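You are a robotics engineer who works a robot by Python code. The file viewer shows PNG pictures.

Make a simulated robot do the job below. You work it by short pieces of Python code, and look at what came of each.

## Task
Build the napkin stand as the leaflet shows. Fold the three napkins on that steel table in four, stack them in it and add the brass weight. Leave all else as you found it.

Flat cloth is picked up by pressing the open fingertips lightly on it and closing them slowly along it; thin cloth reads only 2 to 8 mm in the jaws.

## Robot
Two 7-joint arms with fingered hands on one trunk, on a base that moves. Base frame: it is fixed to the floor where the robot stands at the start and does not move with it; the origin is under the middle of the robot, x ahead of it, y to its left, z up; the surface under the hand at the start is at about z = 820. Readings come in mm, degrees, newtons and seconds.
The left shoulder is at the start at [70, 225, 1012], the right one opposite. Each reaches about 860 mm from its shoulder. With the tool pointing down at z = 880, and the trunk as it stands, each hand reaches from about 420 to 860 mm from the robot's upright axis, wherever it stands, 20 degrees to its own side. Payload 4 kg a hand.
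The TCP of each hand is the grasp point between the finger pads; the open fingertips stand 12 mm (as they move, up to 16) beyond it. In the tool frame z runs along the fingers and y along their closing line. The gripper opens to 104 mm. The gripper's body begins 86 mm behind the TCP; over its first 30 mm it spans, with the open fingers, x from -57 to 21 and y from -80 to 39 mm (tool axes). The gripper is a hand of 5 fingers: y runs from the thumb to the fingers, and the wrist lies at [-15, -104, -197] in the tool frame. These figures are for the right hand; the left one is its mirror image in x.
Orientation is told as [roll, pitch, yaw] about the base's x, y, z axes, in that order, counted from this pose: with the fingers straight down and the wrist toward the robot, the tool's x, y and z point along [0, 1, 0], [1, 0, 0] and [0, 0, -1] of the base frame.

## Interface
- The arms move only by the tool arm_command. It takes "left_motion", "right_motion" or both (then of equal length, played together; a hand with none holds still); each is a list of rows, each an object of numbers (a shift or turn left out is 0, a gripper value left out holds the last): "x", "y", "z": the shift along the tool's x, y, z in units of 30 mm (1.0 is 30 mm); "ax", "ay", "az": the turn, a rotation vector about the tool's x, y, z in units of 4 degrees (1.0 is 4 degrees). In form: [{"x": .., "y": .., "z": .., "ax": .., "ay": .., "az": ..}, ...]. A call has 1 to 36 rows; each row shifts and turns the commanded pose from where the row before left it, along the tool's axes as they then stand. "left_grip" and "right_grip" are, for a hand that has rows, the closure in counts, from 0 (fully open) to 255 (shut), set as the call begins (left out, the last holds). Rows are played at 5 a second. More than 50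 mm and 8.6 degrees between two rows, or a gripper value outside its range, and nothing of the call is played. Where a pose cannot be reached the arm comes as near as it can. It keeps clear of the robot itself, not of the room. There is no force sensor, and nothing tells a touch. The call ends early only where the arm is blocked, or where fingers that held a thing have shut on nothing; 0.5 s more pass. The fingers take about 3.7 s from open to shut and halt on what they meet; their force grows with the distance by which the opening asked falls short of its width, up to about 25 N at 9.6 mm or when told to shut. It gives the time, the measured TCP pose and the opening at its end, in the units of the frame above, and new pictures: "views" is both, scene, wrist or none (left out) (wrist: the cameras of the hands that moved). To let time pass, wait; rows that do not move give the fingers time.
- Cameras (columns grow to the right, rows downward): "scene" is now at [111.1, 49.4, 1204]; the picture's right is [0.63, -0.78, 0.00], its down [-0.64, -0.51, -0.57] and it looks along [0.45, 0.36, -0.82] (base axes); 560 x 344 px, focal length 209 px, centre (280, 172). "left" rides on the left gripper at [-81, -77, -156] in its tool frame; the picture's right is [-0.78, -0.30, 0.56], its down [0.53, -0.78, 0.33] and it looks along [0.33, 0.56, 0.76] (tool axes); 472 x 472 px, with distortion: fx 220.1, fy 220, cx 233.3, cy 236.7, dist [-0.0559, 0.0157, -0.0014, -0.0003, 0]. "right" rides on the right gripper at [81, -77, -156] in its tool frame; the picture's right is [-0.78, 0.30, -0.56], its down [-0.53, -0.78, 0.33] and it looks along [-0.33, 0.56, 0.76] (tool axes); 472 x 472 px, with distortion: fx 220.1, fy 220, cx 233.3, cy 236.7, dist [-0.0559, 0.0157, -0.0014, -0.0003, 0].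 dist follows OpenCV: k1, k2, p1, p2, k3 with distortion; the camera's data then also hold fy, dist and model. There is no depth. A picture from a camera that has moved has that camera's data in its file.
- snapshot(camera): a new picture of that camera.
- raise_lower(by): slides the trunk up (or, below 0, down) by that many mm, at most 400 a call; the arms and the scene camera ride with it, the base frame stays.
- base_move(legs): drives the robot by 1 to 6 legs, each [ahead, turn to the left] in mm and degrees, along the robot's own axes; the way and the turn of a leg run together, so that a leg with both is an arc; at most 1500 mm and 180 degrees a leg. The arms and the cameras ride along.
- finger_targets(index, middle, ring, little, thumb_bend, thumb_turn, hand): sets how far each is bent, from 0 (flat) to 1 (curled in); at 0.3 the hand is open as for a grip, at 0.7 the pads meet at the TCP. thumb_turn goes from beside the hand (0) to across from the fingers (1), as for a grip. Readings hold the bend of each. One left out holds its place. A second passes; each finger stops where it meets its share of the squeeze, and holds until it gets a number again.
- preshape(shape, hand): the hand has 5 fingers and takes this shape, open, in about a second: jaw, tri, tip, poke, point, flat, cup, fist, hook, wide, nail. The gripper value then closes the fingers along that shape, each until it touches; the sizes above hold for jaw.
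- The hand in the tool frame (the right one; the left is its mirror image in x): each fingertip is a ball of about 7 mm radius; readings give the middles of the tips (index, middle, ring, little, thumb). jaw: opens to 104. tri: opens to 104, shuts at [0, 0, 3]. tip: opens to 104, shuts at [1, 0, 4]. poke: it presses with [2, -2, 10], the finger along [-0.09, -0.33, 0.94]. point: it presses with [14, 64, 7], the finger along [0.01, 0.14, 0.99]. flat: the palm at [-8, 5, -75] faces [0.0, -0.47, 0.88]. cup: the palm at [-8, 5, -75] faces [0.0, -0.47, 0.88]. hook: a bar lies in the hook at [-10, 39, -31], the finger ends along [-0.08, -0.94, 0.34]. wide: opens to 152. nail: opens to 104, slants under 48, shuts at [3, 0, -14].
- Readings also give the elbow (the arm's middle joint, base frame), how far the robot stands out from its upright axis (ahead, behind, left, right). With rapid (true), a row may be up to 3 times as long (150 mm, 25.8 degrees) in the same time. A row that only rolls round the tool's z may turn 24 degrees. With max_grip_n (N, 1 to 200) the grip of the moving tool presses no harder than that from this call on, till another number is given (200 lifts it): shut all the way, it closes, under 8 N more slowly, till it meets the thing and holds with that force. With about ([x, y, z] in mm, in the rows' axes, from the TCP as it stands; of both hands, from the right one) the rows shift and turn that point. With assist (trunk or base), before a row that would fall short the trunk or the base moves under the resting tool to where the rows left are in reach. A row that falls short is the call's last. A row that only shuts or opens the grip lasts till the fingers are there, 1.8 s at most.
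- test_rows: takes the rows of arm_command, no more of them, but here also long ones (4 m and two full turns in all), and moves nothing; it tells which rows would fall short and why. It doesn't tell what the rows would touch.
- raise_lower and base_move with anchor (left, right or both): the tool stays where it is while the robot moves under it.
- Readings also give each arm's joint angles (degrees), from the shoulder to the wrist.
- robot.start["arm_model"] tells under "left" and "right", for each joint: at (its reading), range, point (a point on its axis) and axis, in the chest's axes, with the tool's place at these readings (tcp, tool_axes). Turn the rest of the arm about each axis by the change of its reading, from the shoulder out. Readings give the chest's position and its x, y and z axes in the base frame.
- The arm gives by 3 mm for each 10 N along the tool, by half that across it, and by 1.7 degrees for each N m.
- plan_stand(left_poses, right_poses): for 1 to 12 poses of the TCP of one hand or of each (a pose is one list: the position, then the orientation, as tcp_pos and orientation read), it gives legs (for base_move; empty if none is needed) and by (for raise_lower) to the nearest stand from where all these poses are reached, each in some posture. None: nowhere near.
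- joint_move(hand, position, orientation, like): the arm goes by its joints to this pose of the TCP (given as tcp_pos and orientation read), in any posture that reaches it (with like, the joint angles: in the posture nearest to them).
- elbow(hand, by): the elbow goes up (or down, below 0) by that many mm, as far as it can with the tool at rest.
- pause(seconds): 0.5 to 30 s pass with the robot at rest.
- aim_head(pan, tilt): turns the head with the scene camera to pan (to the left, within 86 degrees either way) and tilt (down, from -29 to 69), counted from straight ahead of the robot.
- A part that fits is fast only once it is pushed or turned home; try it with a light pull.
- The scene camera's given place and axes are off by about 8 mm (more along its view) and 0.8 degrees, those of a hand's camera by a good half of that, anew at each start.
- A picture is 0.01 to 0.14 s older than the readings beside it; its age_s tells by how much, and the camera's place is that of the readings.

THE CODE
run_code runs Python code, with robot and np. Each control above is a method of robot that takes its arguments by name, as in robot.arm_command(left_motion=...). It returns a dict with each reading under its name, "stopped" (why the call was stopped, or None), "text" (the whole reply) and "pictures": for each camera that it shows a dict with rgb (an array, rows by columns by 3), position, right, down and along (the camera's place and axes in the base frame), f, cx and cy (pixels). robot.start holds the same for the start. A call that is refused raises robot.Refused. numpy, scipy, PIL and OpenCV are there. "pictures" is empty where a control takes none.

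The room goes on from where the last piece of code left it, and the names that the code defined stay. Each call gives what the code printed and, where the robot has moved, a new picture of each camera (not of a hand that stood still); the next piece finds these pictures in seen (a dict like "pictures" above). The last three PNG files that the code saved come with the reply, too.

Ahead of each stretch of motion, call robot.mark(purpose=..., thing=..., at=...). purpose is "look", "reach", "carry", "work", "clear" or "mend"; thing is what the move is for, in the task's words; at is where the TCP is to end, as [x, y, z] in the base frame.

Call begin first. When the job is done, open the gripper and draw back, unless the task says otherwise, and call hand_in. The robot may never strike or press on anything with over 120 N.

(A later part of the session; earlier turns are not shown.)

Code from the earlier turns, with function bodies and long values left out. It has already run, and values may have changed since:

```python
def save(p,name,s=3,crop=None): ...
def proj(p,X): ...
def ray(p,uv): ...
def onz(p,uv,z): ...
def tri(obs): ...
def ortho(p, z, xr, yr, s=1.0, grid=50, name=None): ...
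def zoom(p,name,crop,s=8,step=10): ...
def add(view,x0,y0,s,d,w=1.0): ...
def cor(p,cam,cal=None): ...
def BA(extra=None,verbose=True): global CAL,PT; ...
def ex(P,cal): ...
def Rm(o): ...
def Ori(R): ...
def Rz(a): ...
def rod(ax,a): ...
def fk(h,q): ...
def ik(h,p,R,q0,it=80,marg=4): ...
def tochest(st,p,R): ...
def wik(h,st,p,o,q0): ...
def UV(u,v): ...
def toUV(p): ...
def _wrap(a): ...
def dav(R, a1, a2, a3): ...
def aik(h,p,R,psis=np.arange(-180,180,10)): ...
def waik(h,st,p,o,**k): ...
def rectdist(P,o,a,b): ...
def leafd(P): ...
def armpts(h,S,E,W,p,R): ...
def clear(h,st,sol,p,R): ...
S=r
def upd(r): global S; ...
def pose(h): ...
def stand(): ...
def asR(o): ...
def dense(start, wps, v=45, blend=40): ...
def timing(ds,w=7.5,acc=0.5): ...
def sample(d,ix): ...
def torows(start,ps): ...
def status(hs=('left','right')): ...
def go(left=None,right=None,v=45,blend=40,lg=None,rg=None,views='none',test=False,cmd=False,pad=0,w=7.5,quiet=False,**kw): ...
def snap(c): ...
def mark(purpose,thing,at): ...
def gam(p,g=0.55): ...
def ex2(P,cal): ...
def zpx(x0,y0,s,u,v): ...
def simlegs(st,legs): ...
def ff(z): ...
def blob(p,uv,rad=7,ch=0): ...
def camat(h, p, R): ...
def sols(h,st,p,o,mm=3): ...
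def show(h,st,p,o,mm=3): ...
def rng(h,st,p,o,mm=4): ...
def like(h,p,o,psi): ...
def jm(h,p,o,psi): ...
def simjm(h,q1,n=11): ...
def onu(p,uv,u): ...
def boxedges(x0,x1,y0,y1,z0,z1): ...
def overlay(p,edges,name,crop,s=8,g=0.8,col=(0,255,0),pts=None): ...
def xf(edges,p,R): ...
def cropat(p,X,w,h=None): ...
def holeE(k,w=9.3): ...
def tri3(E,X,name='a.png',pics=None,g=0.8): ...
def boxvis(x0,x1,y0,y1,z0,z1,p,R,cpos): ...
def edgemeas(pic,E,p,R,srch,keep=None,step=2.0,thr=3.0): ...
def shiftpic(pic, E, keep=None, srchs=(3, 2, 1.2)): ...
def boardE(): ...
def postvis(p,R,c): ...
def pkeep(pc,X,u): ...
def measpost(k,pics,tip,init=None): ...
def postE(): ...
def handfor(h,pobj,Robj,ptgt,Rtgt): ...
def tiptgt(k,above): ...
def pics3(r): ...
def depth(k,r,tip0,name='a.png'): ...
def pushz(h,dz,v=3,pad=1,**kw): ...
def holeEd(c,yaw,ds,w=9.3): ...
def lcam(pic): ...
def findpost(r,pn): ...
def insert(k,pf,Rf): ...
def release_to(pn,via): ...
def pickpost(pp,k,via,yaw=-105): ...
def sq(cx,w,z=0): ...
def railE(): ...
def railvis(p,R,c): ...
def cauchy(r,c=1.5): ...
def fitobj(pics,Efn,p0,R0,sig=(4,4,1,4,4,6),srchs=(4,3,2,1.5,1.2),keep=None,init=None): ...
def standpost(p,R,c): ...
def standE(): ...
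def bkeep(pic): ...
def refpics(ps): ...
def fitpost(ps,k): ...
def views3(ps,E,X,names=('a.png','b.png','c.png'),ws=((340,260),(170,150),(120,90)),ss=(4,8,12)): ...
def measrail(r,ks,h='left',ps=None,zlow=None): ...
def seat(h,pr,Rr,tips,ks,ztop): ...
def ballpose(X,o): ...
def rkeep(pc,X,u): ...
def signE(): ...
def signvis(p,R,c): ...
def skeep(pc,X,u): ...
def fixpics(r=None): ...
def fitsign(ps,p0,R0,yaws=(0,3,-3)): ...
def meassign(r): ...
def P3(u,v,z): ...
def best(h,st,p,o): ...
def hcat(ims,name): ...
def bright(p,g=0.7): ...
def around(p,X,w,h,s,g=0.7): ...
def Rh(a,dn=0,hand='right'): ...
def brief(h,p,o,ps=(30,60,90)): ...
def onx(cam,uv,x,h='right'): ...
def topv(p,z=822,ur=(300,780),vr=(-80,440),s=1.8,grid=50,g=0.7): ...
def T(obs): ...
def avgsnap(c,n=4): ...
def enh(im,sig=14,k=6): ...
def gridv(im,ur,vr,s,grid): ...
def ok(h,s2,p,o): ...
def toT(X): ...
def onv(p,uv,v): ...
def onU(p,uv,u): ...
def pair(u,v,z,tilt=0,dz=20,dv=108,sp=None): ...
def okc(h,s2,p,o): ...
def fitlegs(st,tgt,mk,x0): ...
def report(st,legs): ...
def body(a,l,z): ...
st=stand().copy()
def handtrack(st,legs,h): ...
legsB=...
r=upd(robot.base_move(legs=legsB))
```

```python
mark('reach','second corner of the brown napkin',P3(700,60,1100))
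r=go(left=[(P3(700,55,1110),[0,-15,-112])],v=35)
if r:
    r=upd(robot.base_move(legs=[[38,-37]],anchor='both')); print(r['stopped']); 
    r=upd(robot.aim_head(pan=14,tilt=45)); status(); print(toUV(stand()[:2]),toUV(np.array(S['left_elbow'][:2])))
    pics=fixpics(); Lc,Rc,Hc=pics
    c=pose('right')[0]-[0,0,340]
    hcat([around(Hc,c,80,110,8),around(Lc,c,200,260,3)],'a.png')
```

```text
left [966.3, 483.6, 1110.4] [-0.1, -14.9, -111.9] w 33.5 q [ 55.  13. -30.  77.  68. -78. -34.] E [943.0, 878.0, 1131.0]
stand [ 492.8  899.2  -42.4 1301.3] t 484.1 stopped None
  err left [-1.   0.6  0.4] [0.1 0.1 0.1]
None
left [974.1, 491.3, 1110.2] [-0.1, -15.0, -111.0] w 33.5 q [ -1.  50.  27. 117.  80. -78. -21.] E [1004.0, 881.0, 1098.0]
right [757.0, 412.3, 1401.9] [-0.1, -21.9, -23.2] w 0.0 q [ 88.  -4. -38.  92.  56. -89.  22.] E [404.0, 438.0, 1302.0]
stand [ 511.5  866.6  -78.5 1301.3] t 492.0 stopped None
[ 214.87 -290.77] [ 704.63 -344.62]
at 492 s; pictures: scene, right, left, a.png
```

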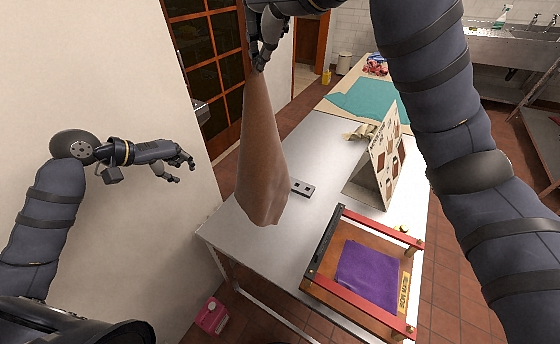

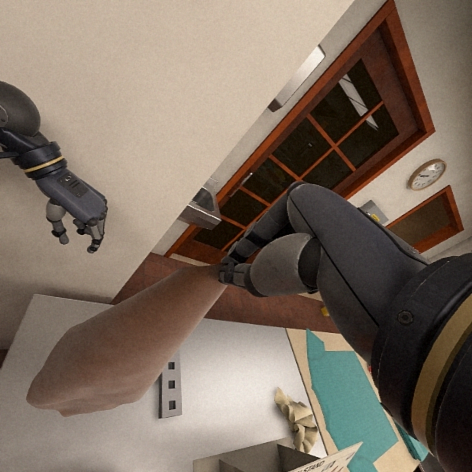

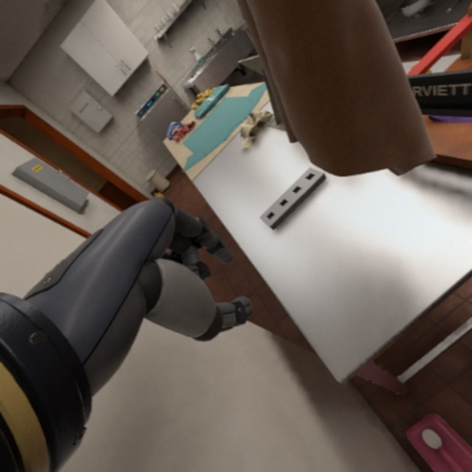

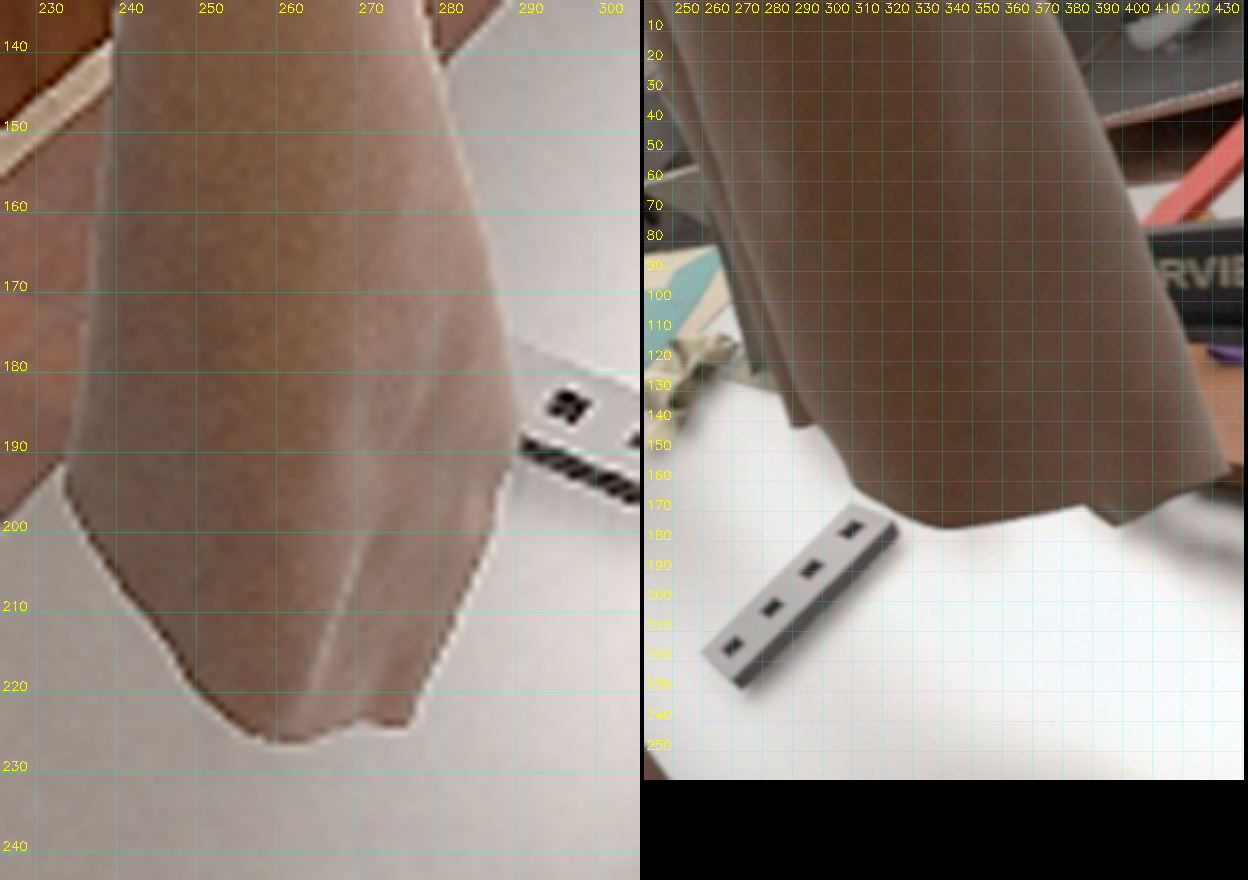

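```python
def Rhl(a,dn=0):
    a=np.radians(a); dn=np.radians(dn)
    z=np.array([np.cos(a)*np.cos(dn),np.sin(a)*np.cos(dn),-np.sin(dn)])
    y=np.array([-np.sin(a),np.cos(a),0.])
    return np.stack([np.cross(y,z),y,z],1)
print(Rhl(-180).round(2))
for u,v,z in ((450,110,1420),(480,80,1420)):
    for yw in (20,35,50,65): print((u,v,z,yw),ok('right',stand(),P3(u,v,z),[0,-22,yw]),ok('right',stand(),P3(u,v,z),[0,-35,yw]))
for a in (-165,-185,-205):
    for dn in (5,25): print(a,dn,best('left',stand(),P3(590,130,1110),Rhl(a,dn))); brief('left',P3(510,130,1095),Rhl(a,dn),(0,30,60))
for uv in [(290,142),(277,124)]:
    for z in (1070,1085): print(uv,toT(np.ravel(onz(Lc,uv,z))).round(), round(np.linalg.norm(np.ravel(onz(Lc,uv,z))-pose('right')[0])))
```

```text
[[ 0.  0. -1.]
 [ 0. -1. -0.]
 [-1.  0. -0.]]
(450, 110, 1420, 20) 525:10..160 500:0..150
(450, 110, 1420, 35) 564:10..150 547:0..150
(450, 110, 1420, 50) 603:30..150 593:10..150
(450, 110, 1420, 65) 639:- 636:-
(480, 80, 1420, 20) 522:20..160 495:10..160
(480, 80, 1420, 35) 561:20..160 542:10..160
(480, 80, 1420, 50) 600:30..160 589:20..160
(480, 80, 1420, 65) 638:- 633:50..150
-165 5 d=428 -20:54 0:54 20:54 40:54 60:54 80:30 110:-3
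left d 387 0 q[4, 2, 24, 113, 79, -77, 26] Ez973 | 30 q[-3, 25, 8, 113, 93, -52, 28] Ez1002 | 60 q[-2, 49, -11, 113, 118, -27, 17] Ez1082
-165 25 d=397 -20:66 0:66 20:66 40:66 60:56 80:17 100:-2
left d 352 0 q[9, 4, 22, 121, 61, -87, 29] Ez979 | 30 q[3, 28, 7, 121, 72, -63, 40] Ez1012 | 60 q[3, 53, -10, 121, 81, -37, 48] Ez1102
-185 5 d=498 -10:7 10:7 30:7 50:7 70:7 120:1
left d 454 0 q[15, 7, 23, 97, 87, -94, 20] Ez991 | 30 q[10, 28, 3, 97, 107, -71, 18] Ez1018 | 60 q[14, 49, -20, 97, 133, -51, 4] Ez1092
-185 25 d=467 0:20 20:20 40:20 60:20 80:11
left d 421 0 q[19, 8, 21, 105, 73, -100, 19] Ez999 | 30 q[14, 30, 3, 105, 91, -76, 22] Ez1030 | 60 q[19, 53, -19, 105, 110, -52, 17] Ez1113
-205 5 d=562 10:-15 30:-15 50:-15 70:-15 130:-15
left d 521 0 q[27, 9, 18, 79, 92, -110, 14] Ez1022 | 30 q[25, 28, -6, 79, 114, -91, 10] Ez1045 | 60 q[33, 45, -34, 79, 139, -75, -2] Ez1108
-205 25 d=532 20:-3 40:-3 60:-3 80:-3
left d 488 30 q[28, 30, -5, 88, 101, -92, 9] Ez1056 | 60 q[36, 49, -33, 88, 123, -72, 1] Ez1129
(290, 142) [ 537.  198. 1070.] 339
(290, 142) [ 547.  173. 1085.] 322
(277, 124) [ 509.  271. 1070.] 356
(277, 124) [ 522.  239. 1085.] 332
at 492 s; pictures: none, as the robot has not moved
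```

```python
r=go(left=[(P3(640,80,1115),[-25,-15,-105]),(P3(585,115,1120),Rhl(-175,20))],right=[(P3(470,130,1415),[0,-24,10]),(P3(450,120,1425),[0,-25,42])],v=30,pad=4,lg=185,views='both')
if r:
    pics=fixpics(); Lc,Rc,Hc=pics; print(toUV(np.array(S['left_elbow'][:2])))
    c=pose('right')[0]-[-40,0,330]
    hcat([around(Hc,c,80,110,8),around(Lc,c,200,220,4)],'a.png')
```

```text
left [847.4, 432.1, 1119.6] [-70.0, 0.1, -85.1] w 28.6 q [  9.  35.  13. 104.  97. -73.  25.] E [949.0, 822.0, 1041.0]
right [713.5, 439.1, 1425.5] [0.3, -24.9, 41.8] w 0.0 q [ 98.  -2. -42.  54. 121. -96. -45.] E [394.0, 440.0, 1359.0]
stand [ 511.5  866.6  -78.5 1301.1] t 495.8 stopped None
  err left [-0.5 -0.4 -0.4] [ 0.1  0.  -0.1]
  err right [0.6 0.8 0.5] [ 0.1  0.3 -0.1]
[ 654.54 -281.4 ]
at 497 s; pictures: scene, right, left, a.png
```

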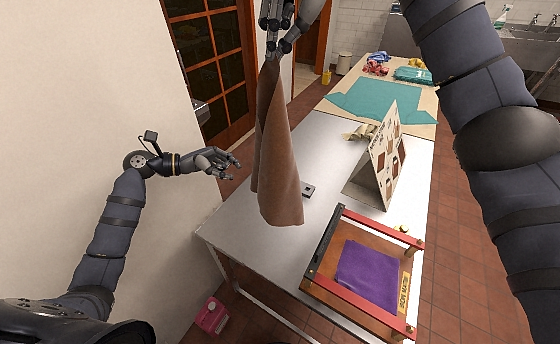

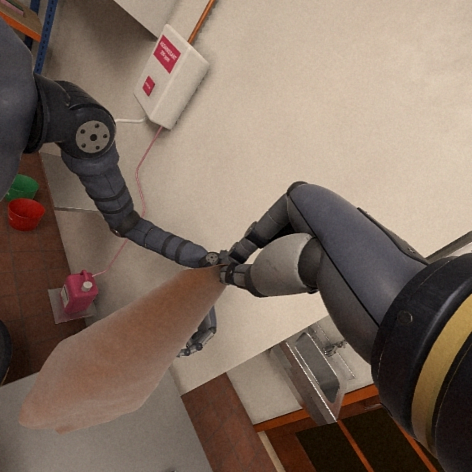

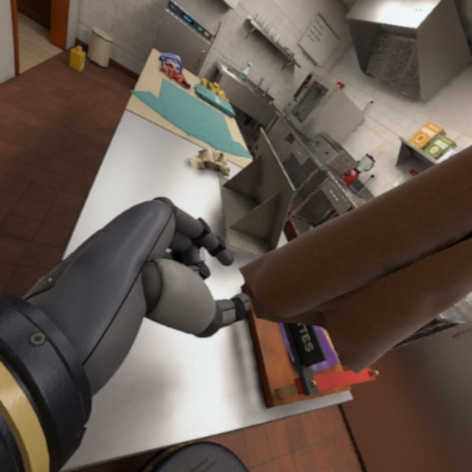

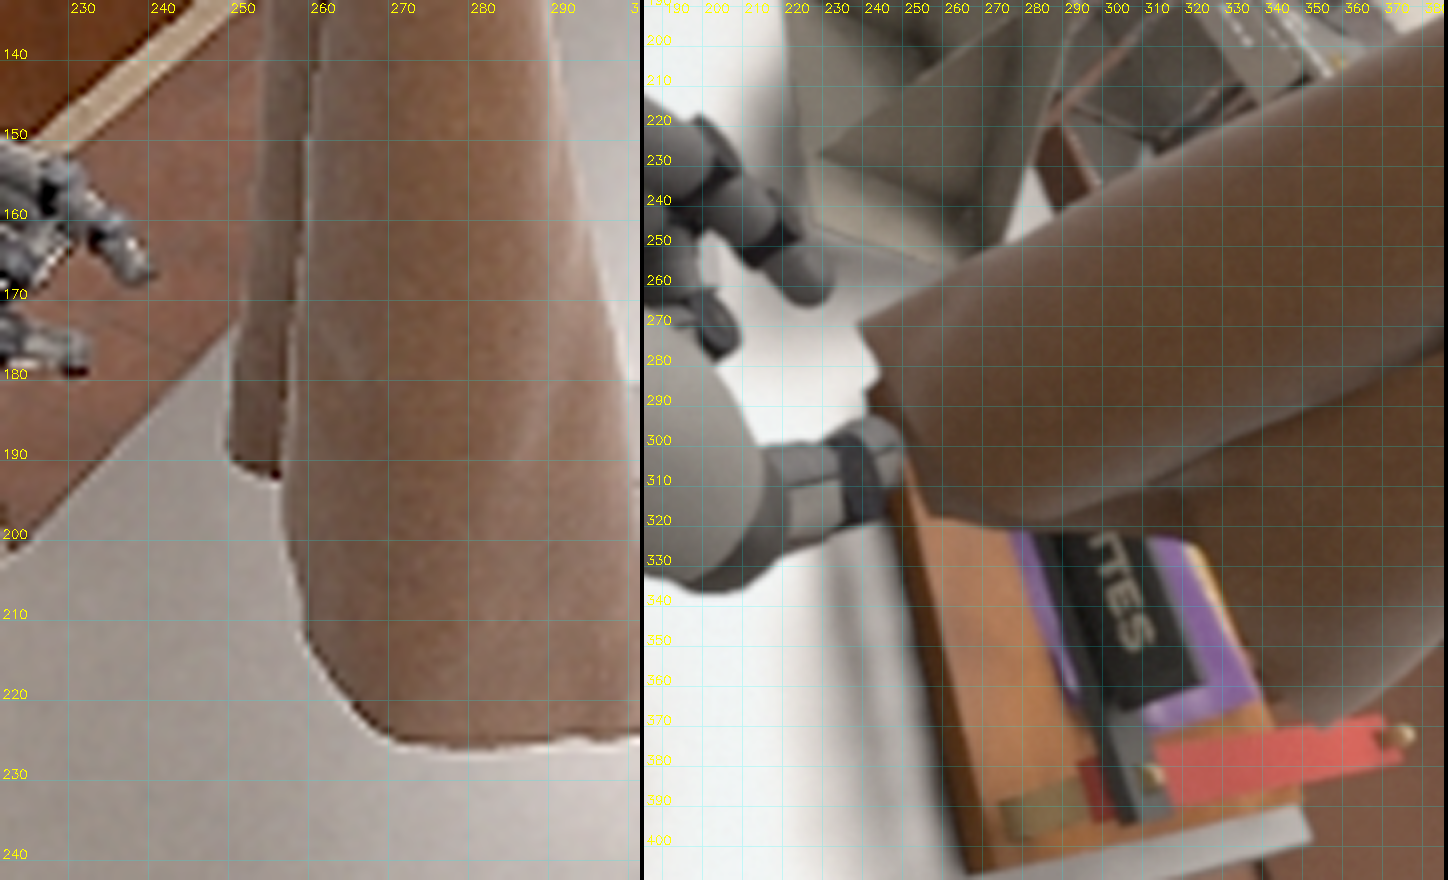

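```python
def ondist(p,uv,C,L):
    d=ray(p,uv)[0]; o=p['position']-C; b=o@d; q=b*b-(o@o-L*L)
    return [] if q<0 else [p['position']+d*t for t in (-b-np.sqrt(q),-b+np.sqrt(q))]
La=lcam(avgsnap('left',5)); Ha=cor(avgsnap('scene',5),'scene'); L60=La; H60=Ha
apex=pose('right')[0]-[0,0,3]
for uv in [(238,269),(241,285),(255,317)]:
    print(uv,[(toT(X).round().tolist(),proj(Ha,X).round().tolist()) for L_ in (326,333) for X in ondist(La,uv,apex,L_)])
T([(La,(252,310)),(Ha,(250,190))]); T([(La,(238,269)),(Ha,(250,190))]); T([(La,(324,324)),(Ha,(257,200))])
print(toT(La['position']),toT(apex))
zoom(bright(La,0.45),'a.png',(225,140,472,390),4,20)
zoom(bright(Ha,0.6),'b.png',(235,50,315,235),5,10)
```

```text
(238, 269) [([718.0, -6.0, 1284.0], [[132.0, 127.0]]), ([575.0, 125.0, 1121.0], [[238.0, 169.0]]), ([727.0, -15.0, 1295.0], [[122.0, 123.0]]), ([565.0, 134.0, 1110.0], [[243.0, 171.0]])]
(241, 285) [([720.0, -4.0, 1287.0], [[131.0, 125.0]]), ([576.0, 108.0, 1122.0], [[234.0, 173.0]]), ([731.0, -12.0, 1299.0], [[121.0, 120.0]]), ([566.0, 116.0, 1110.0], [[239.0, 175.0]])]
(255, 317) [([724.0, 3.0, 1289.0], [[132.0, 122.0]]), ([568.0, 81.0, 1121.0], [[229.0, 181.0]]), ([736.0, -3.0, 1301.0], [[123.0, 116.0]]), ([557.0, 86.0, 1109.0], [[235.0, 184.0]])]
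u,v,z [528.6 109.3] 1076.5 [[0.04, -0.26], [-0.05, 0.09]]
u,v,z [540.3 137.4] 1072.1 [[-1.67, 18.39], [2.52, -6.96]]
u,v,z [473.6  73.9] 1115.5 [[-0.28, 5.82], [1.19, -2.06]]
[ 688.86   20.53 1250.97] [ 450.51  119.15 1422.5 ]
at 497 s; pictures: a.png, b.png
```

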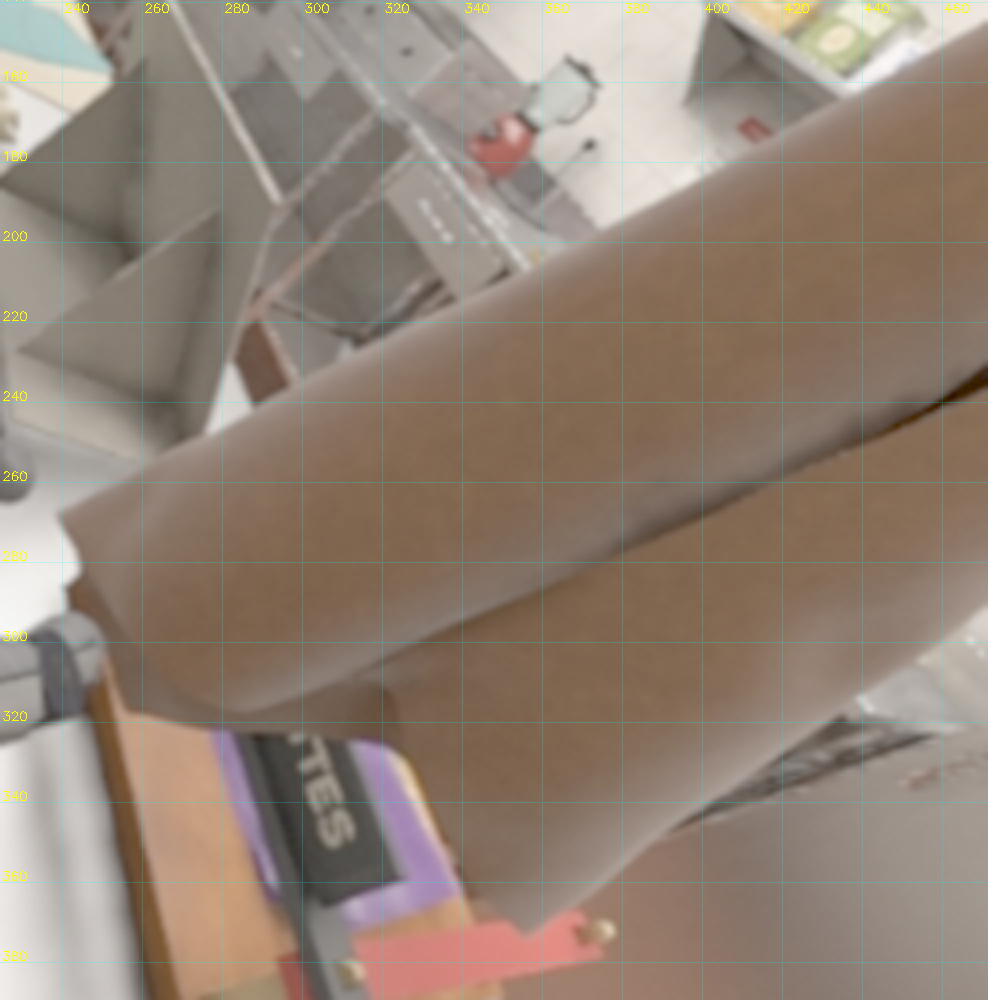

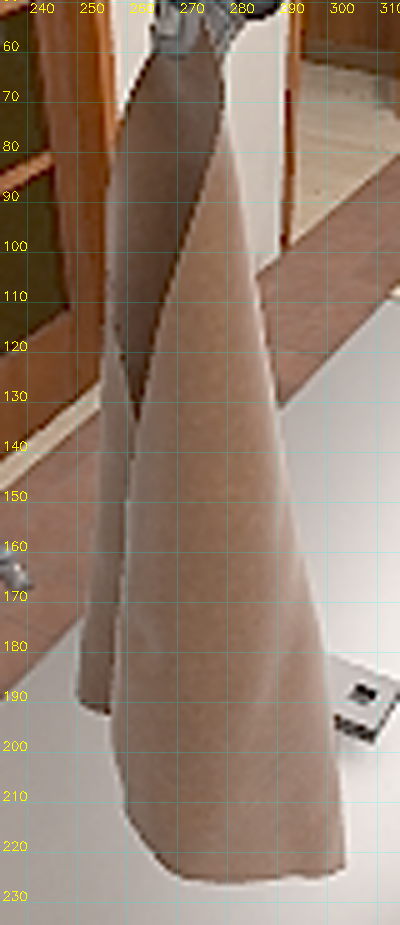

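```python
Ra=cor(avgsnap('right',4),'right'); R60=Ra
hcat([zoom(bright(Ra,0.7),None,(10,320,160,445),6,10),zoom(bright(Ha,0.6),None,(250,185,315,235),9,10)],'a.png')
for a in [(303.5,222),(300,224),(270,224)]:
    for b in [(20,420),(33,431),(60,432)]:
        X,e=tri([(Ha,a),(Ra,b)]); print(a,b,toT(X).round(),[x.tolist() for x in e],round(np.linalg.norm(X-apex)),proj(La,X).round())
for a in [(303.5,222),(270,224),(259,211)]:
    for b in [(355,372),(255,317),(325,325),(241,285)]:
        X,e=tri([(Ha,a),(La,b)]); 
        if np.abs(e).max()<5: print('L',a,b,toT(X).round(),[x.tolist() for x in e],round(np.linalg.norm(X-apex)),proj(Ra,X).round())
```

```text
(303.5, 222) (20, 420) [ 362.  110. 1046.] [[0.15, 0.07], [0.43, -0.26]] 387 [[322. 325.]]
(303.5, 222) (33, 431) [ 373.  129. 1014.] [[-1.38, -0.71], [-3.89, 2.43]] 416 [[299. 320.]]
(303.5, 222) (60, 432) [393. 148. 986.] [[-5.38, -3.46], [-14.85, 8.74]] 441 [[276. 316.]]
(300, 224) (20, 420) [ 367.  108. 1032.] [[1.24, 0.58], [3.42, -2.09]] 399 [[314. 329.]]
(300, 224) (33, 431) [379. 128. 998.] [[-0.33, -0.16], [-0.9, 0.57]] 430 [[290. 325.]]
(300, 224) (60, 432) [401. 148. 966.] [[-4.44, -2.79], [-11.93, 7.21]] 460 [[266. 320.]]
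(270, 224) (20, 420) [ 407.   91. 1008.] [[14.82, 3.77], [31.46, -25.75]] 418 [[290. 346.]]
(270, 224) (33, 431) [424. 112. 964.] [[13.0, 3.49], [27.08, -23.64]] 460 [[260. 341.]]
(270, 224) (60, 432) [458. 139. 899.] [[7.81, 2.82], [15.67, -13.55]] 524 [[220. 338.]]
L (303.5, 222) (255, 317) [386. 175. 928.] [[-0.74, 1.28], [0.41, -2.41]] 502 [[ 34. 470.]]
L (303.5, 222) (325, 325) [ 362.  107. 1051.] [[0.02, -0.03], [-0.0, 0.07]] 383 [[ 20. 417.]]
L (270, 224) (355, 372) [ 417.   35. 1096.] [[-0.22, 0.3], [-0.02, -0.83]] 338 [[ 64. 340.]]
at 497 s; pictures: a.png
```

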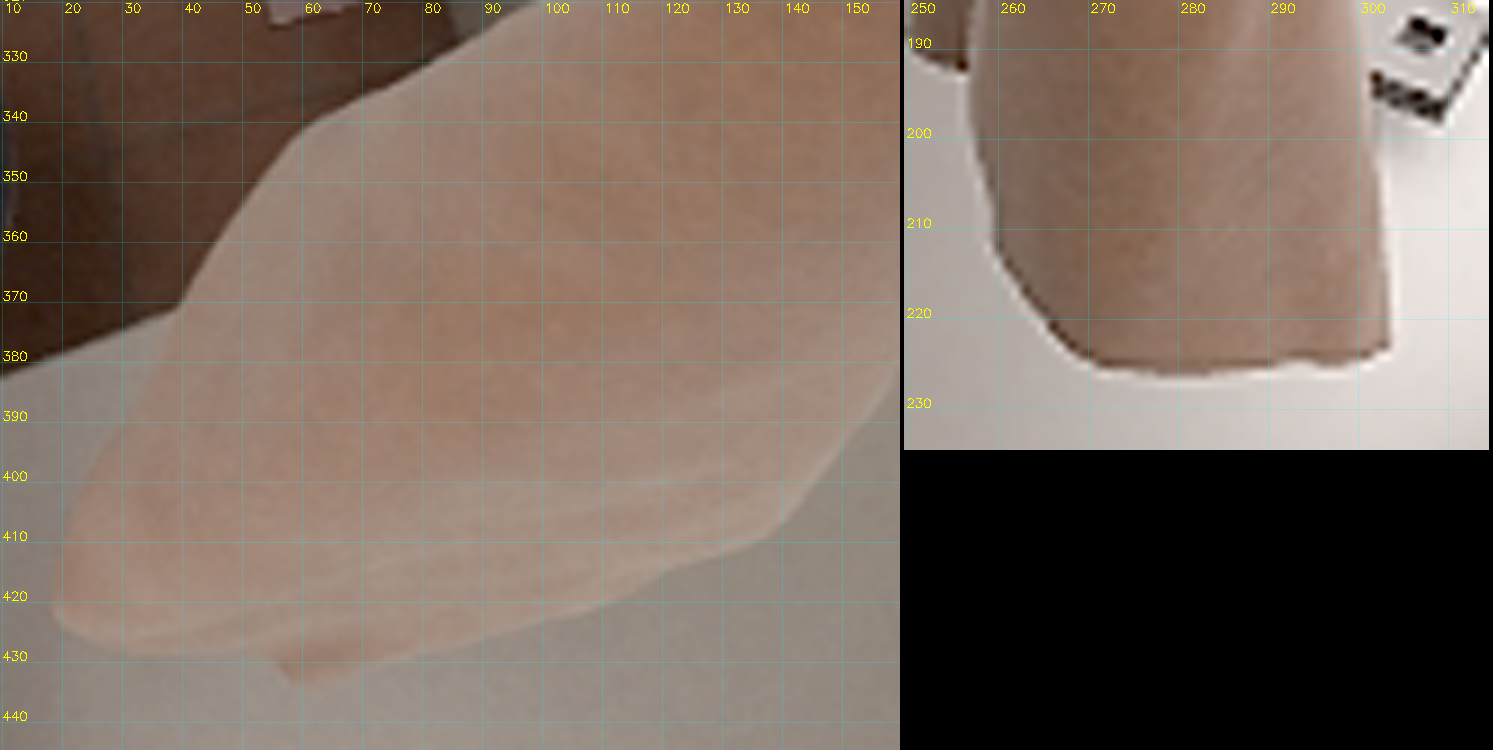

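```python
mark('reach','lowest corner of the brown napkin',P3(440,125,995))
r=go(left=[(P3(600,70,1070),Rhl(-160,15)),(P3(530,45,1010),Rhl(-140,12))],right=[(P3(465,135,1432),[0,-25,0]),(P3(475,160,1440),[0,-25,-48])],v=30,pad=5,lg=160,views='both')
if r:
    pics=fixpics(); Lc,Rc,Hc=pics; apex=pose('right')[0]-[0,0,3]
    c=pose('right')[0]-[30,0,420]
    hcat([around(Hc,c,80,110,8),around(Lc,c,220,220,4,0.55)],'a.png')
```

```text
left [798.7, 506.5, 1011.1] [-78.1, 0.0, -50.0] w 37.5 q [-32.  11.  16. 126.  79. -34.  21.] E [784.0, 1007.0, 1017.0]
right [733.6, 397.1, 1440.2] [0.2, -25.4, -48.1] w 0.0 q [114.  10. -67.  94.  64. -80.  58.] E [327.0, 456.0, 1445.0]
stand [ 511.4  866.7  -78.5 1301.8] t 501.4 stopped None
  err left [ 0.  -0.1  1.1] [-0.1  0.1 -0. ]
  err right [-1.   0.7  0.2] [-0.2 -0.4 -0. ]
at 503 s; pictures: scene, right, left, a.png
```

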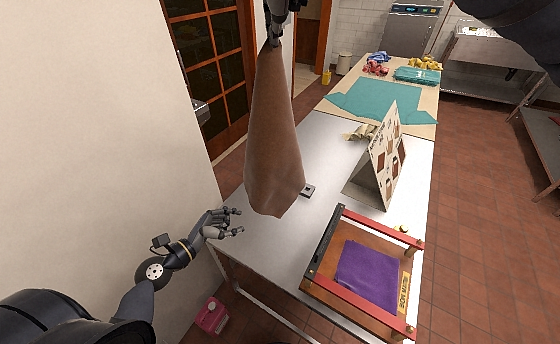

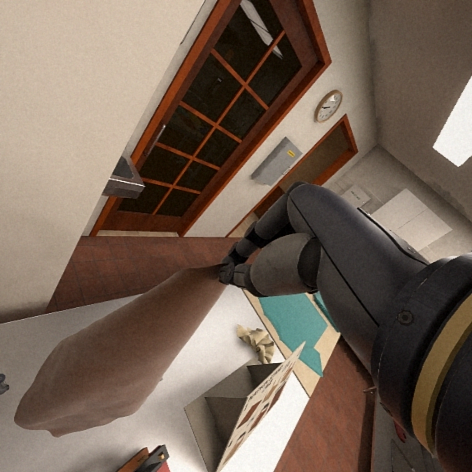

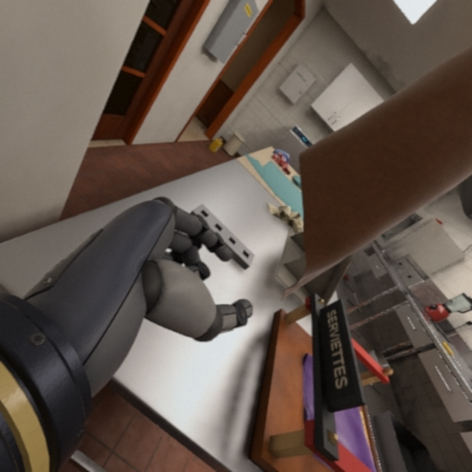

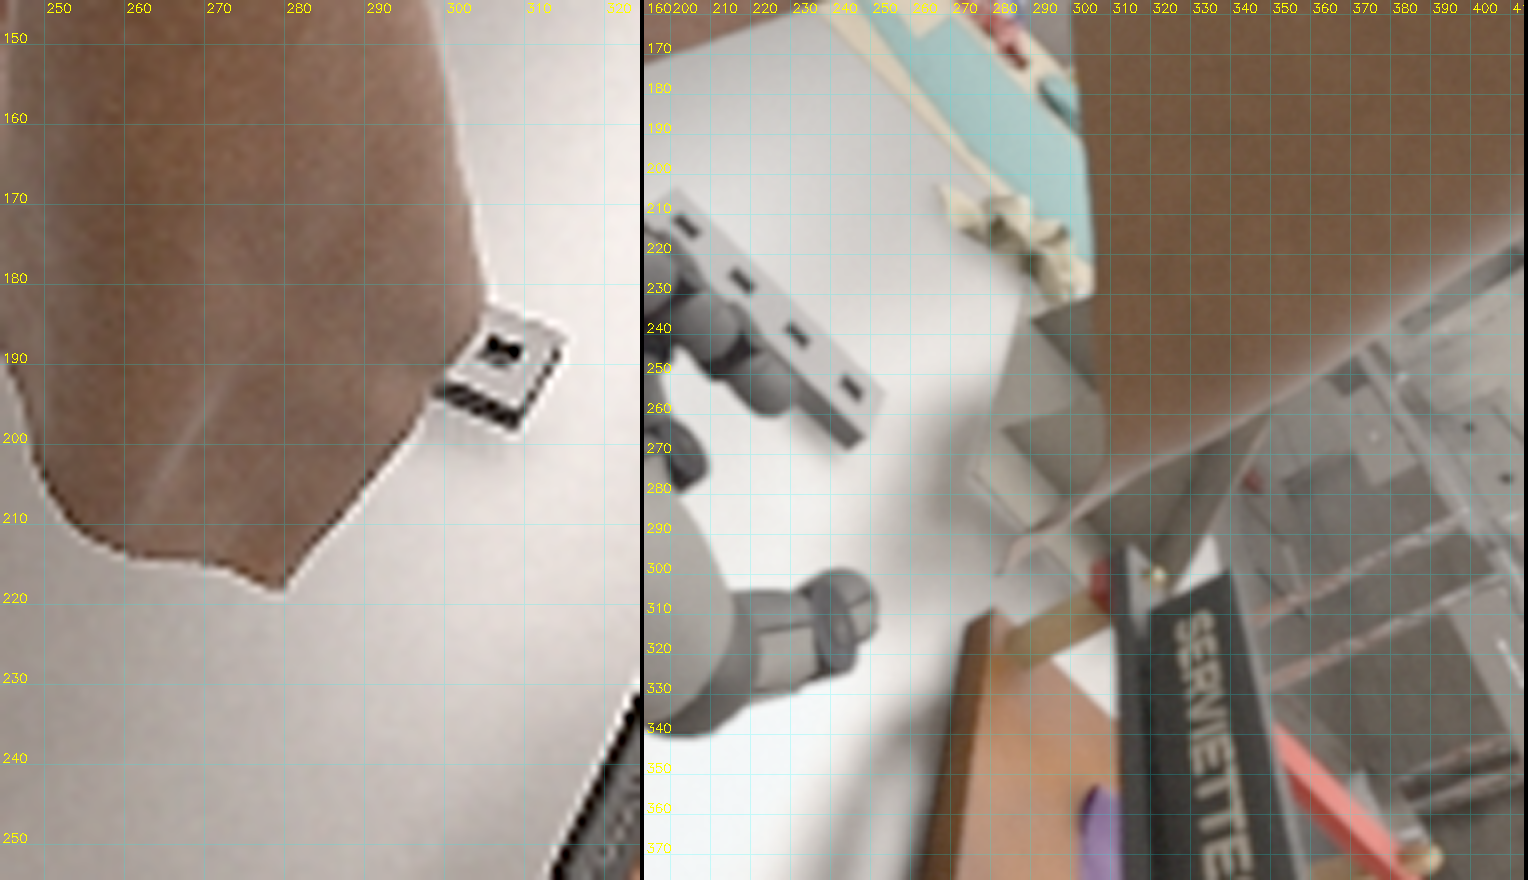

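```python
status()
Lc,Rc,Hc=fixpics()
import inspect
X=T([(Hc,(279.5,218.5)),(Lc,(282,300))])
print(X)
```

```text
left [798.7, 506.5, 1011.1] [-78.1, 0.0, -50.0] w 37.5 q [-32.  11.  16. 126.  79. -34.  21.] E [784.0, 1007.0, 1017.0]
right [733.6, 397.1, 1440.2] [0.2, -25.4, -48.1] w 0.0 q [114.  10. -67.  94.  64. -80.  58.] E [327.0, 456.0, 1445.0]
stand [ 511.4  866.7  -78.5 1301.8] t 501.4 stopped None
u,v,z [441.7 122.1] 982.4 [[-0.02, -0.16], [-0.03, 0.37]]
[704.53 436.88 982.42]
at 503 s; pictures: none, as the robot has not moved
```

```python
Lc=cor(avgsnap('left',6),'left') if False else Lc
hcat([around(Hc,X,120,120,5),around(Lc,X,150,150,4),around(Rc,X,120,120,5)],'a.png')
hcat([zoom(bright(Hc,0.7),None,(0,0,560,344),2),zoom(bright(Lc,0.7),None,(0,0,472,472),1.5)],'b.png')
print(proj(Rc,X),proj(Lc,X),proj(Hc,X))
```

```text
[[ 56.04 438.77]] [[281.97 300.37]] [[279.48 218.34]]
at 503 s; pictures: a.png, b.png
```

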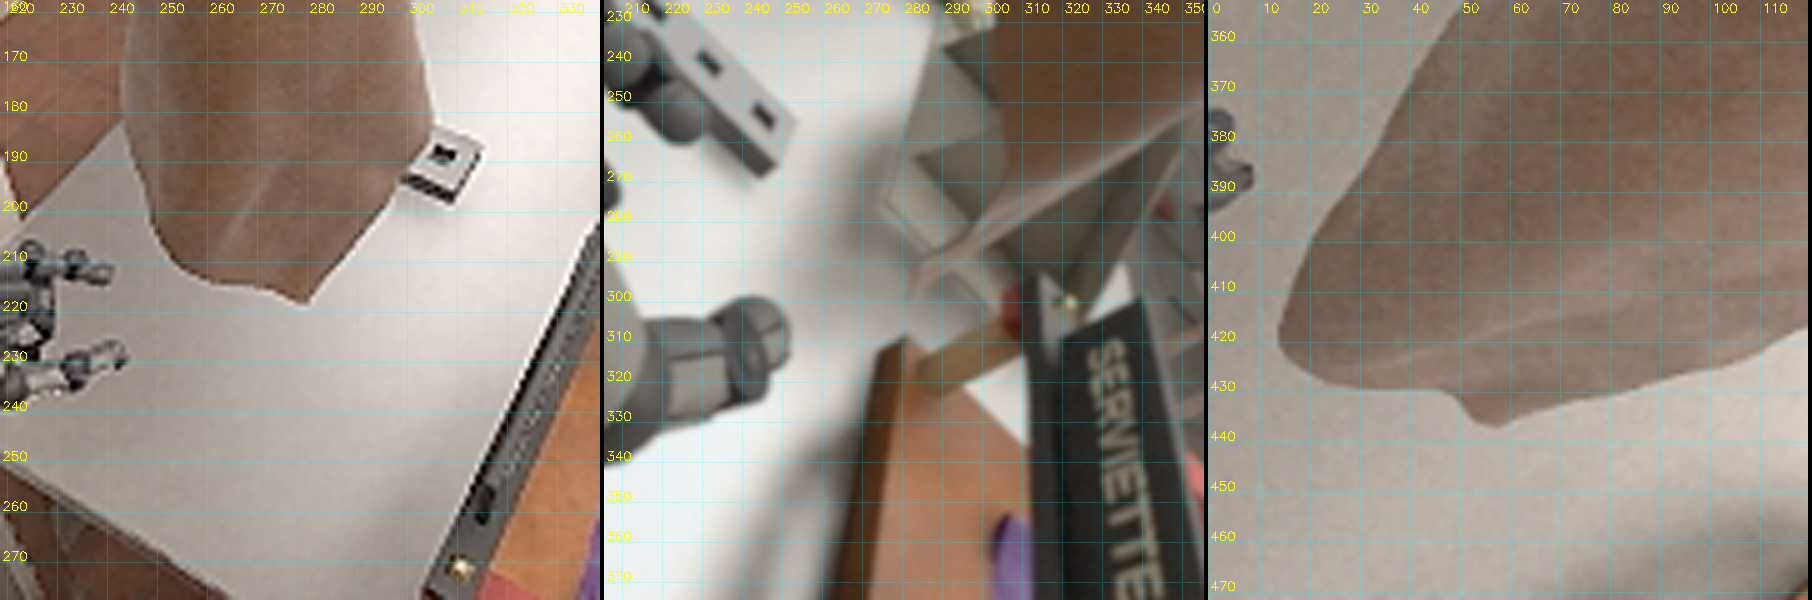

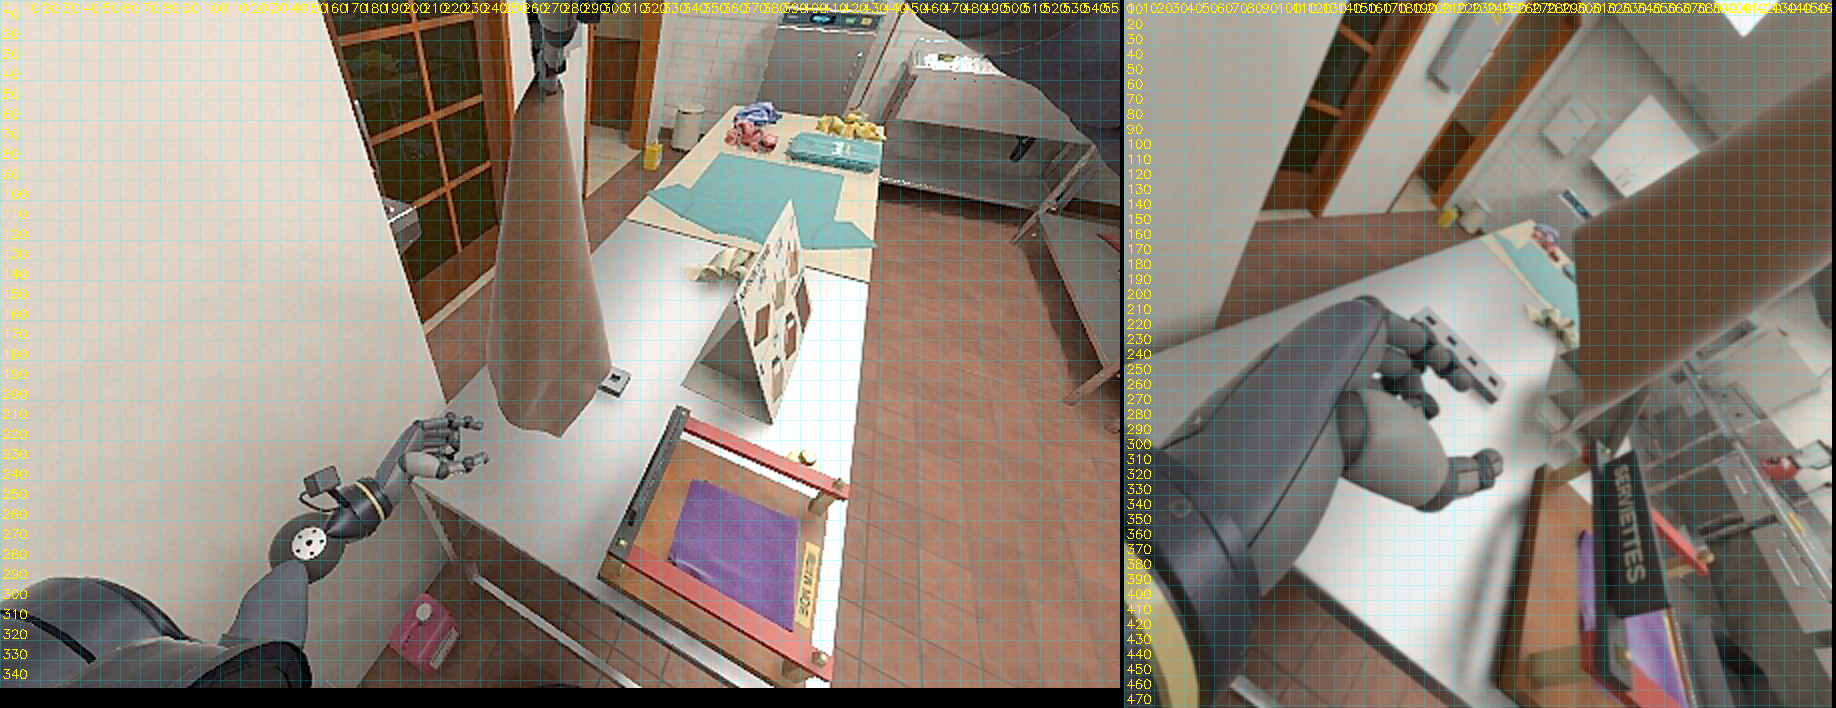

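```python
for n_,p in (('L',Lc),('R',Rc),('H',Hc)): print(n_,np.round(toT(p['position']),0))
def epi(p1,px,p2,poly):
    best_=None
    poly=np.array(poly,float)
    for a,b in zip(poly[:-1],poly[1:]):
        for t in np.linspace(0,1,41):
            q=a+(b-a)*t
            X_,e=tri([(p1,px),(p2,tuple(q))]); s=sum(np.linalg.norm(x) for x in e)
            if best_ is None or s<best_[0]: best_=(s,q,X_)
    return best_
polyRr=[(56,436.5),(68,432),(85,429),(105,423),(119,416.5)]
polyRl=[(56,436.5),(51,434),(47,430),(30,429),(20,426.5),(14,420),(14,415),(21,398),(34,379)]
polyLr=[(282,300),(284,291),(297,283),(320,272),(354,255)]
for px in [(285,211.5),(291,204.5),(297,197),(302,186)]:
    s,q,X_=epi(Hc,px,Lc,polyLr); print('L',px,round(s,2),q.round(1),np.round(toT(X_),1),proj(Rc,X_).round(1))
for px in [(275,217),(270,215.3),(262,214.3),(254,211.5),(249,204)]:
    s,q,X_=epi(Hc,px,Rc,polyRl); print('R',px,round(s,2),q.round(1),np.round(toT(X_),1),proj(Lc,X_).round(1))
print(np.round(toT(X),1))
```

```text
L [ 573. -105. 1124.]
R [ 424.    5. 1541.]
H [ 269. -175. 1521.]
L (285, 211.5) 0.08 [288.9 288. ] [437.3 147.9 988.4] [[ 75.8 429.7]]
L (291, 204.5) 0.09 [307.4 278. ] [ 426.4  164.5 1011.4] [[ 92.3 427. ]]
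L (297, 197) 0.12 [328.5 267.8] [ 415.   178.2 1039.3] [[108.2 425.1]]
L (302, 186) 3.29 [354. 255.] [ 406.6  190.4 1076.2] [[125.3 420.7]]
R (275, 217) 0.0 [ 50.5 433.5] [452.9 115.1 990.3] [[280.2 295.2]]
R (270, 215.3) 0.05 [ 42.8 429.8] [ 462.8  104.  1006.4] [[284.  289.3]]
R (262, 214.3) 0.05 [ 26.2 428.1] [ 474.6   83.  1030.1] [[292.5 283.1]]
R (254, 211.5) 0.02 [ 14. 420.] [ 490.1   69.6 1049.3] [[297. 270.]]
R (249, 204) 0.03 [ 20.3 399.7] [ 509.9   76.5 1061.4] [[292.7 243.8]]
[441.7 122.1 982.4]
at 503 s; pictures: none, as the robot has not moved
```

```python
Rp=Rhl(-127,12)
Pp=np.array(P3(445,124.5,995)); tcp=Pp-4*Rp[:,2]
st=stand()
for p_,o_ in [(tcp,Rp),(P3(581,60,1068),Rhl(-140,40)),(P3(688,42,1170),Rhl(-140,60)),(P3(760,215,1075),Rhl(-155,65)),(P3(745,-10,850),Rhl(-150,70))]:
    print(np.round(toT(p_)),best('left',st,p_,o_)); brief('left',p_,o_,(0,30,60,90))
mark('reach','brown napkin',tcp)
r=go(left=[(tcp-55*Rp[:,2],Rp),(tcp,Rp,22)],v=32,blend=25,views='both')
Lc,Rc,Hc=fixpics(r)
hcat([around(Hc,Pp,100,100,6),around(Lc,Pp,150,150,4),around(Rc,Pp,100,100,6)],'a.png')
```

```text
[447. 121. 996.] d=336 -20:297 0:297 20:241 40:156 90:46 110:56
left d 336 0 q[-25, 5, -11, 124, -3, -18, 86] Ez995 | 30 q[-16, 29, -29, 124, -47, -31, 147] Ez1015 | 90 q[47, 51, -106, 124, -49, -74, -168] Ez1146
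[ 581.   60. 1068.] d=262 -20:159 0:159 20:159 40:159 60:100 80:45 100:12
left d 263 0 q[-2, -1, 31, 139, 40, -89, 32] Ez971 | 30 q[-14, 23, 21, 139, 44, -69, 54] Ez1006 | 60 q[-24, 49, 14, 139, 40, -50, 79] Ez1101 | 90 q[-39, 76, 15, 139, 21, -35, 116] Ez1231
[ 688.   42. 1170.] d=302 20:60 40:60 60:32 80:20
left d 302 30 q[12, 43, 27, 131, 55, -102, 53] Ez1076 | 60 q[-10, 67, 32, 131, 66, -78, 67] Ez1179
[ 760.  215. 1075.] d=501 -20:-9 0:-9 20:-9 40:-9 60:-9 80:-9 100:-9 120:-9
left d 502 0 q[40, 18, 21, 84, 28, -92, 5] Ez1075 | 30 q[36, 37, -1, 84, 49, -79, 21] Ez1101 | 60 q[43, 56, -29, 84, 67, -62, 33] Ez1174 | 90 q[77, 68, -82, 84, 85, -42, 39] Ez1273
[745. -10. 850.] d=431 -20:8 0:8 20:8 40:8 60:8 80:8 100:8 120:8
left d 431 0 q[1, 1, 48, 103, 33, -79, -22] Ez972 | 30 q[-14, 19, 31, 103, 45, -64, -3] Ez997 | 60 q[-24, 40, 16, 103, 52, -46, 17] Ez1064 | 90 q[-29, 62, 1, 103, 49, -27, 43] Ez1156
left [709.3, 437.2, 995.6] [-78.1, 0.0, -36.7] w 37.5 q [-26.  -7.  -4. 124.  26. -21.  49.] E [679.0, 960.0, 999.0]
stand [ 511.6  866.8  -78.5 1300.9] t 504.3 stopped None
  err left [-0.6 -0.1 -0.2] [-0.1  0.1  0.3]
at 505 s; pictures: scene, left, a.png
```

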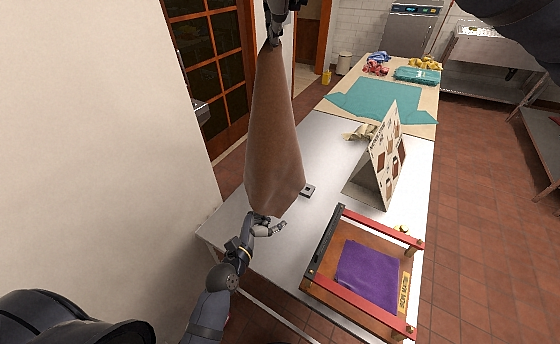

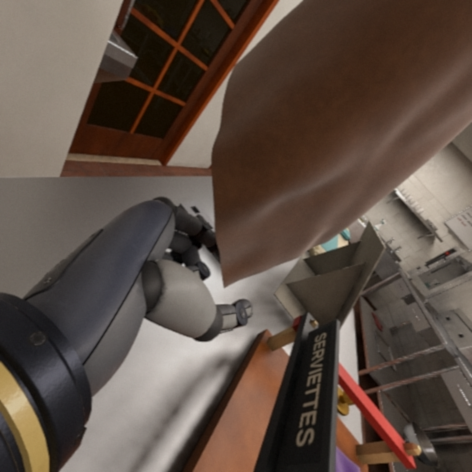

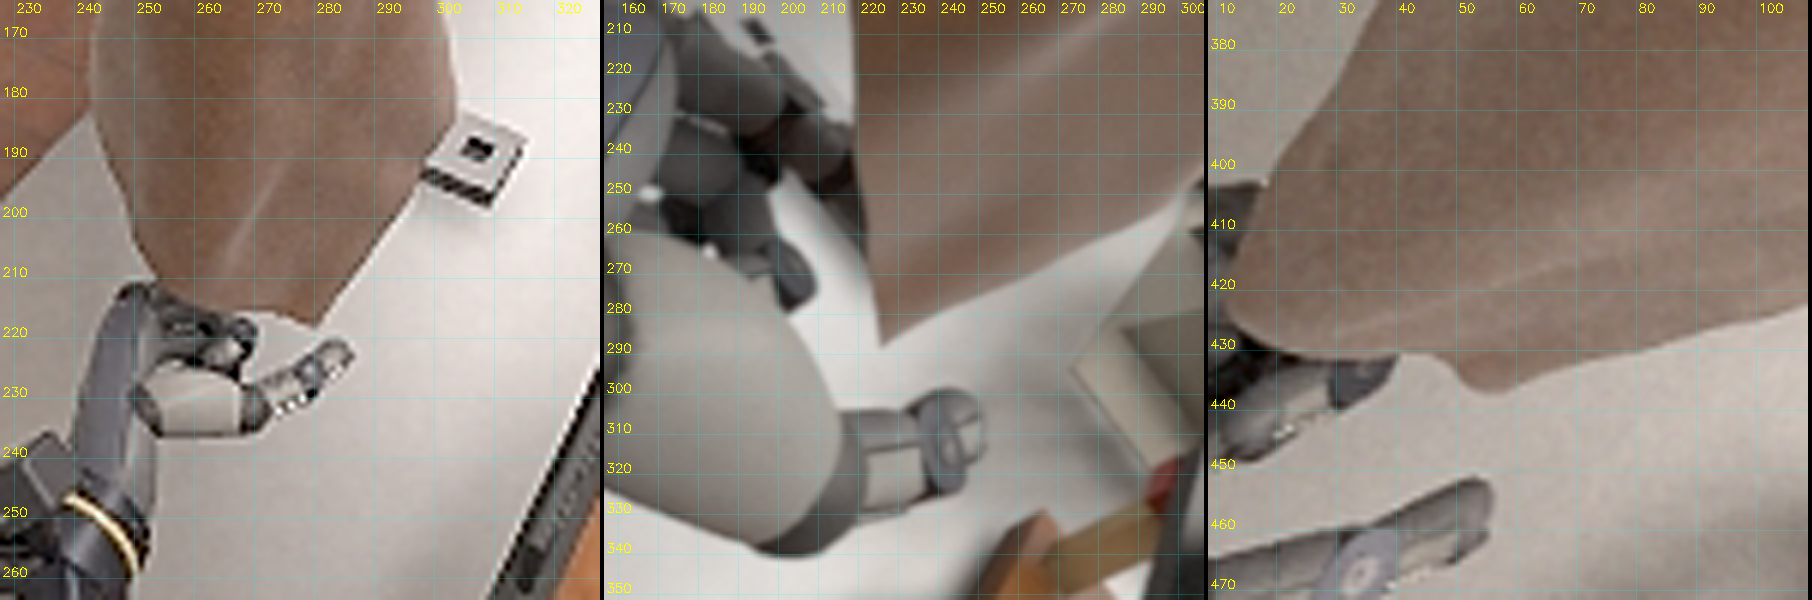

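```python
X=T([(Lc,(226,288)),(Hc,(279.8,218.5)),(Rc,(56,437))])
p_,R_=pose('left'); d=R_.T@(X-p_); print('corner in tool',d.round(1))
if 8<d[0]<20 and abs(d[1])<10 and -2<d[2]<12:
    mark('work','brown napkin',p_)
    r=upd(robot.arm_command(left_motion=[{'x':0}]*6,left_grip=255,max_grip_n=7,views='both')); status(('left',))
    Lc,Rc,Hc=fixpics(r)
    hcat([around(Hc,Pp,100,100,6),around(Lc,Pp,150,150,4),around(Rc,Pp,100,100,6)],'a.png')
```

```text
u,v,z [442.1 122.3] 982.8 [[-1.13, 0.12], [-0.32, -0.5], [0.18, 1.36]]
corner in tool [11.9 -3.2  5.7]
left [709.1, 437.2, 995.5] [-78.1, 0.0, -36.7] w 0.0 q [-26.  -7.  -4. 124.  26. -21.  49.] E [679.0, 960.0, 999.0]
stand [ 511.3  866.6  -78.5 1300.9] t 507.9 stopped None
at 508 s; pictures: scene, left, a.png
```

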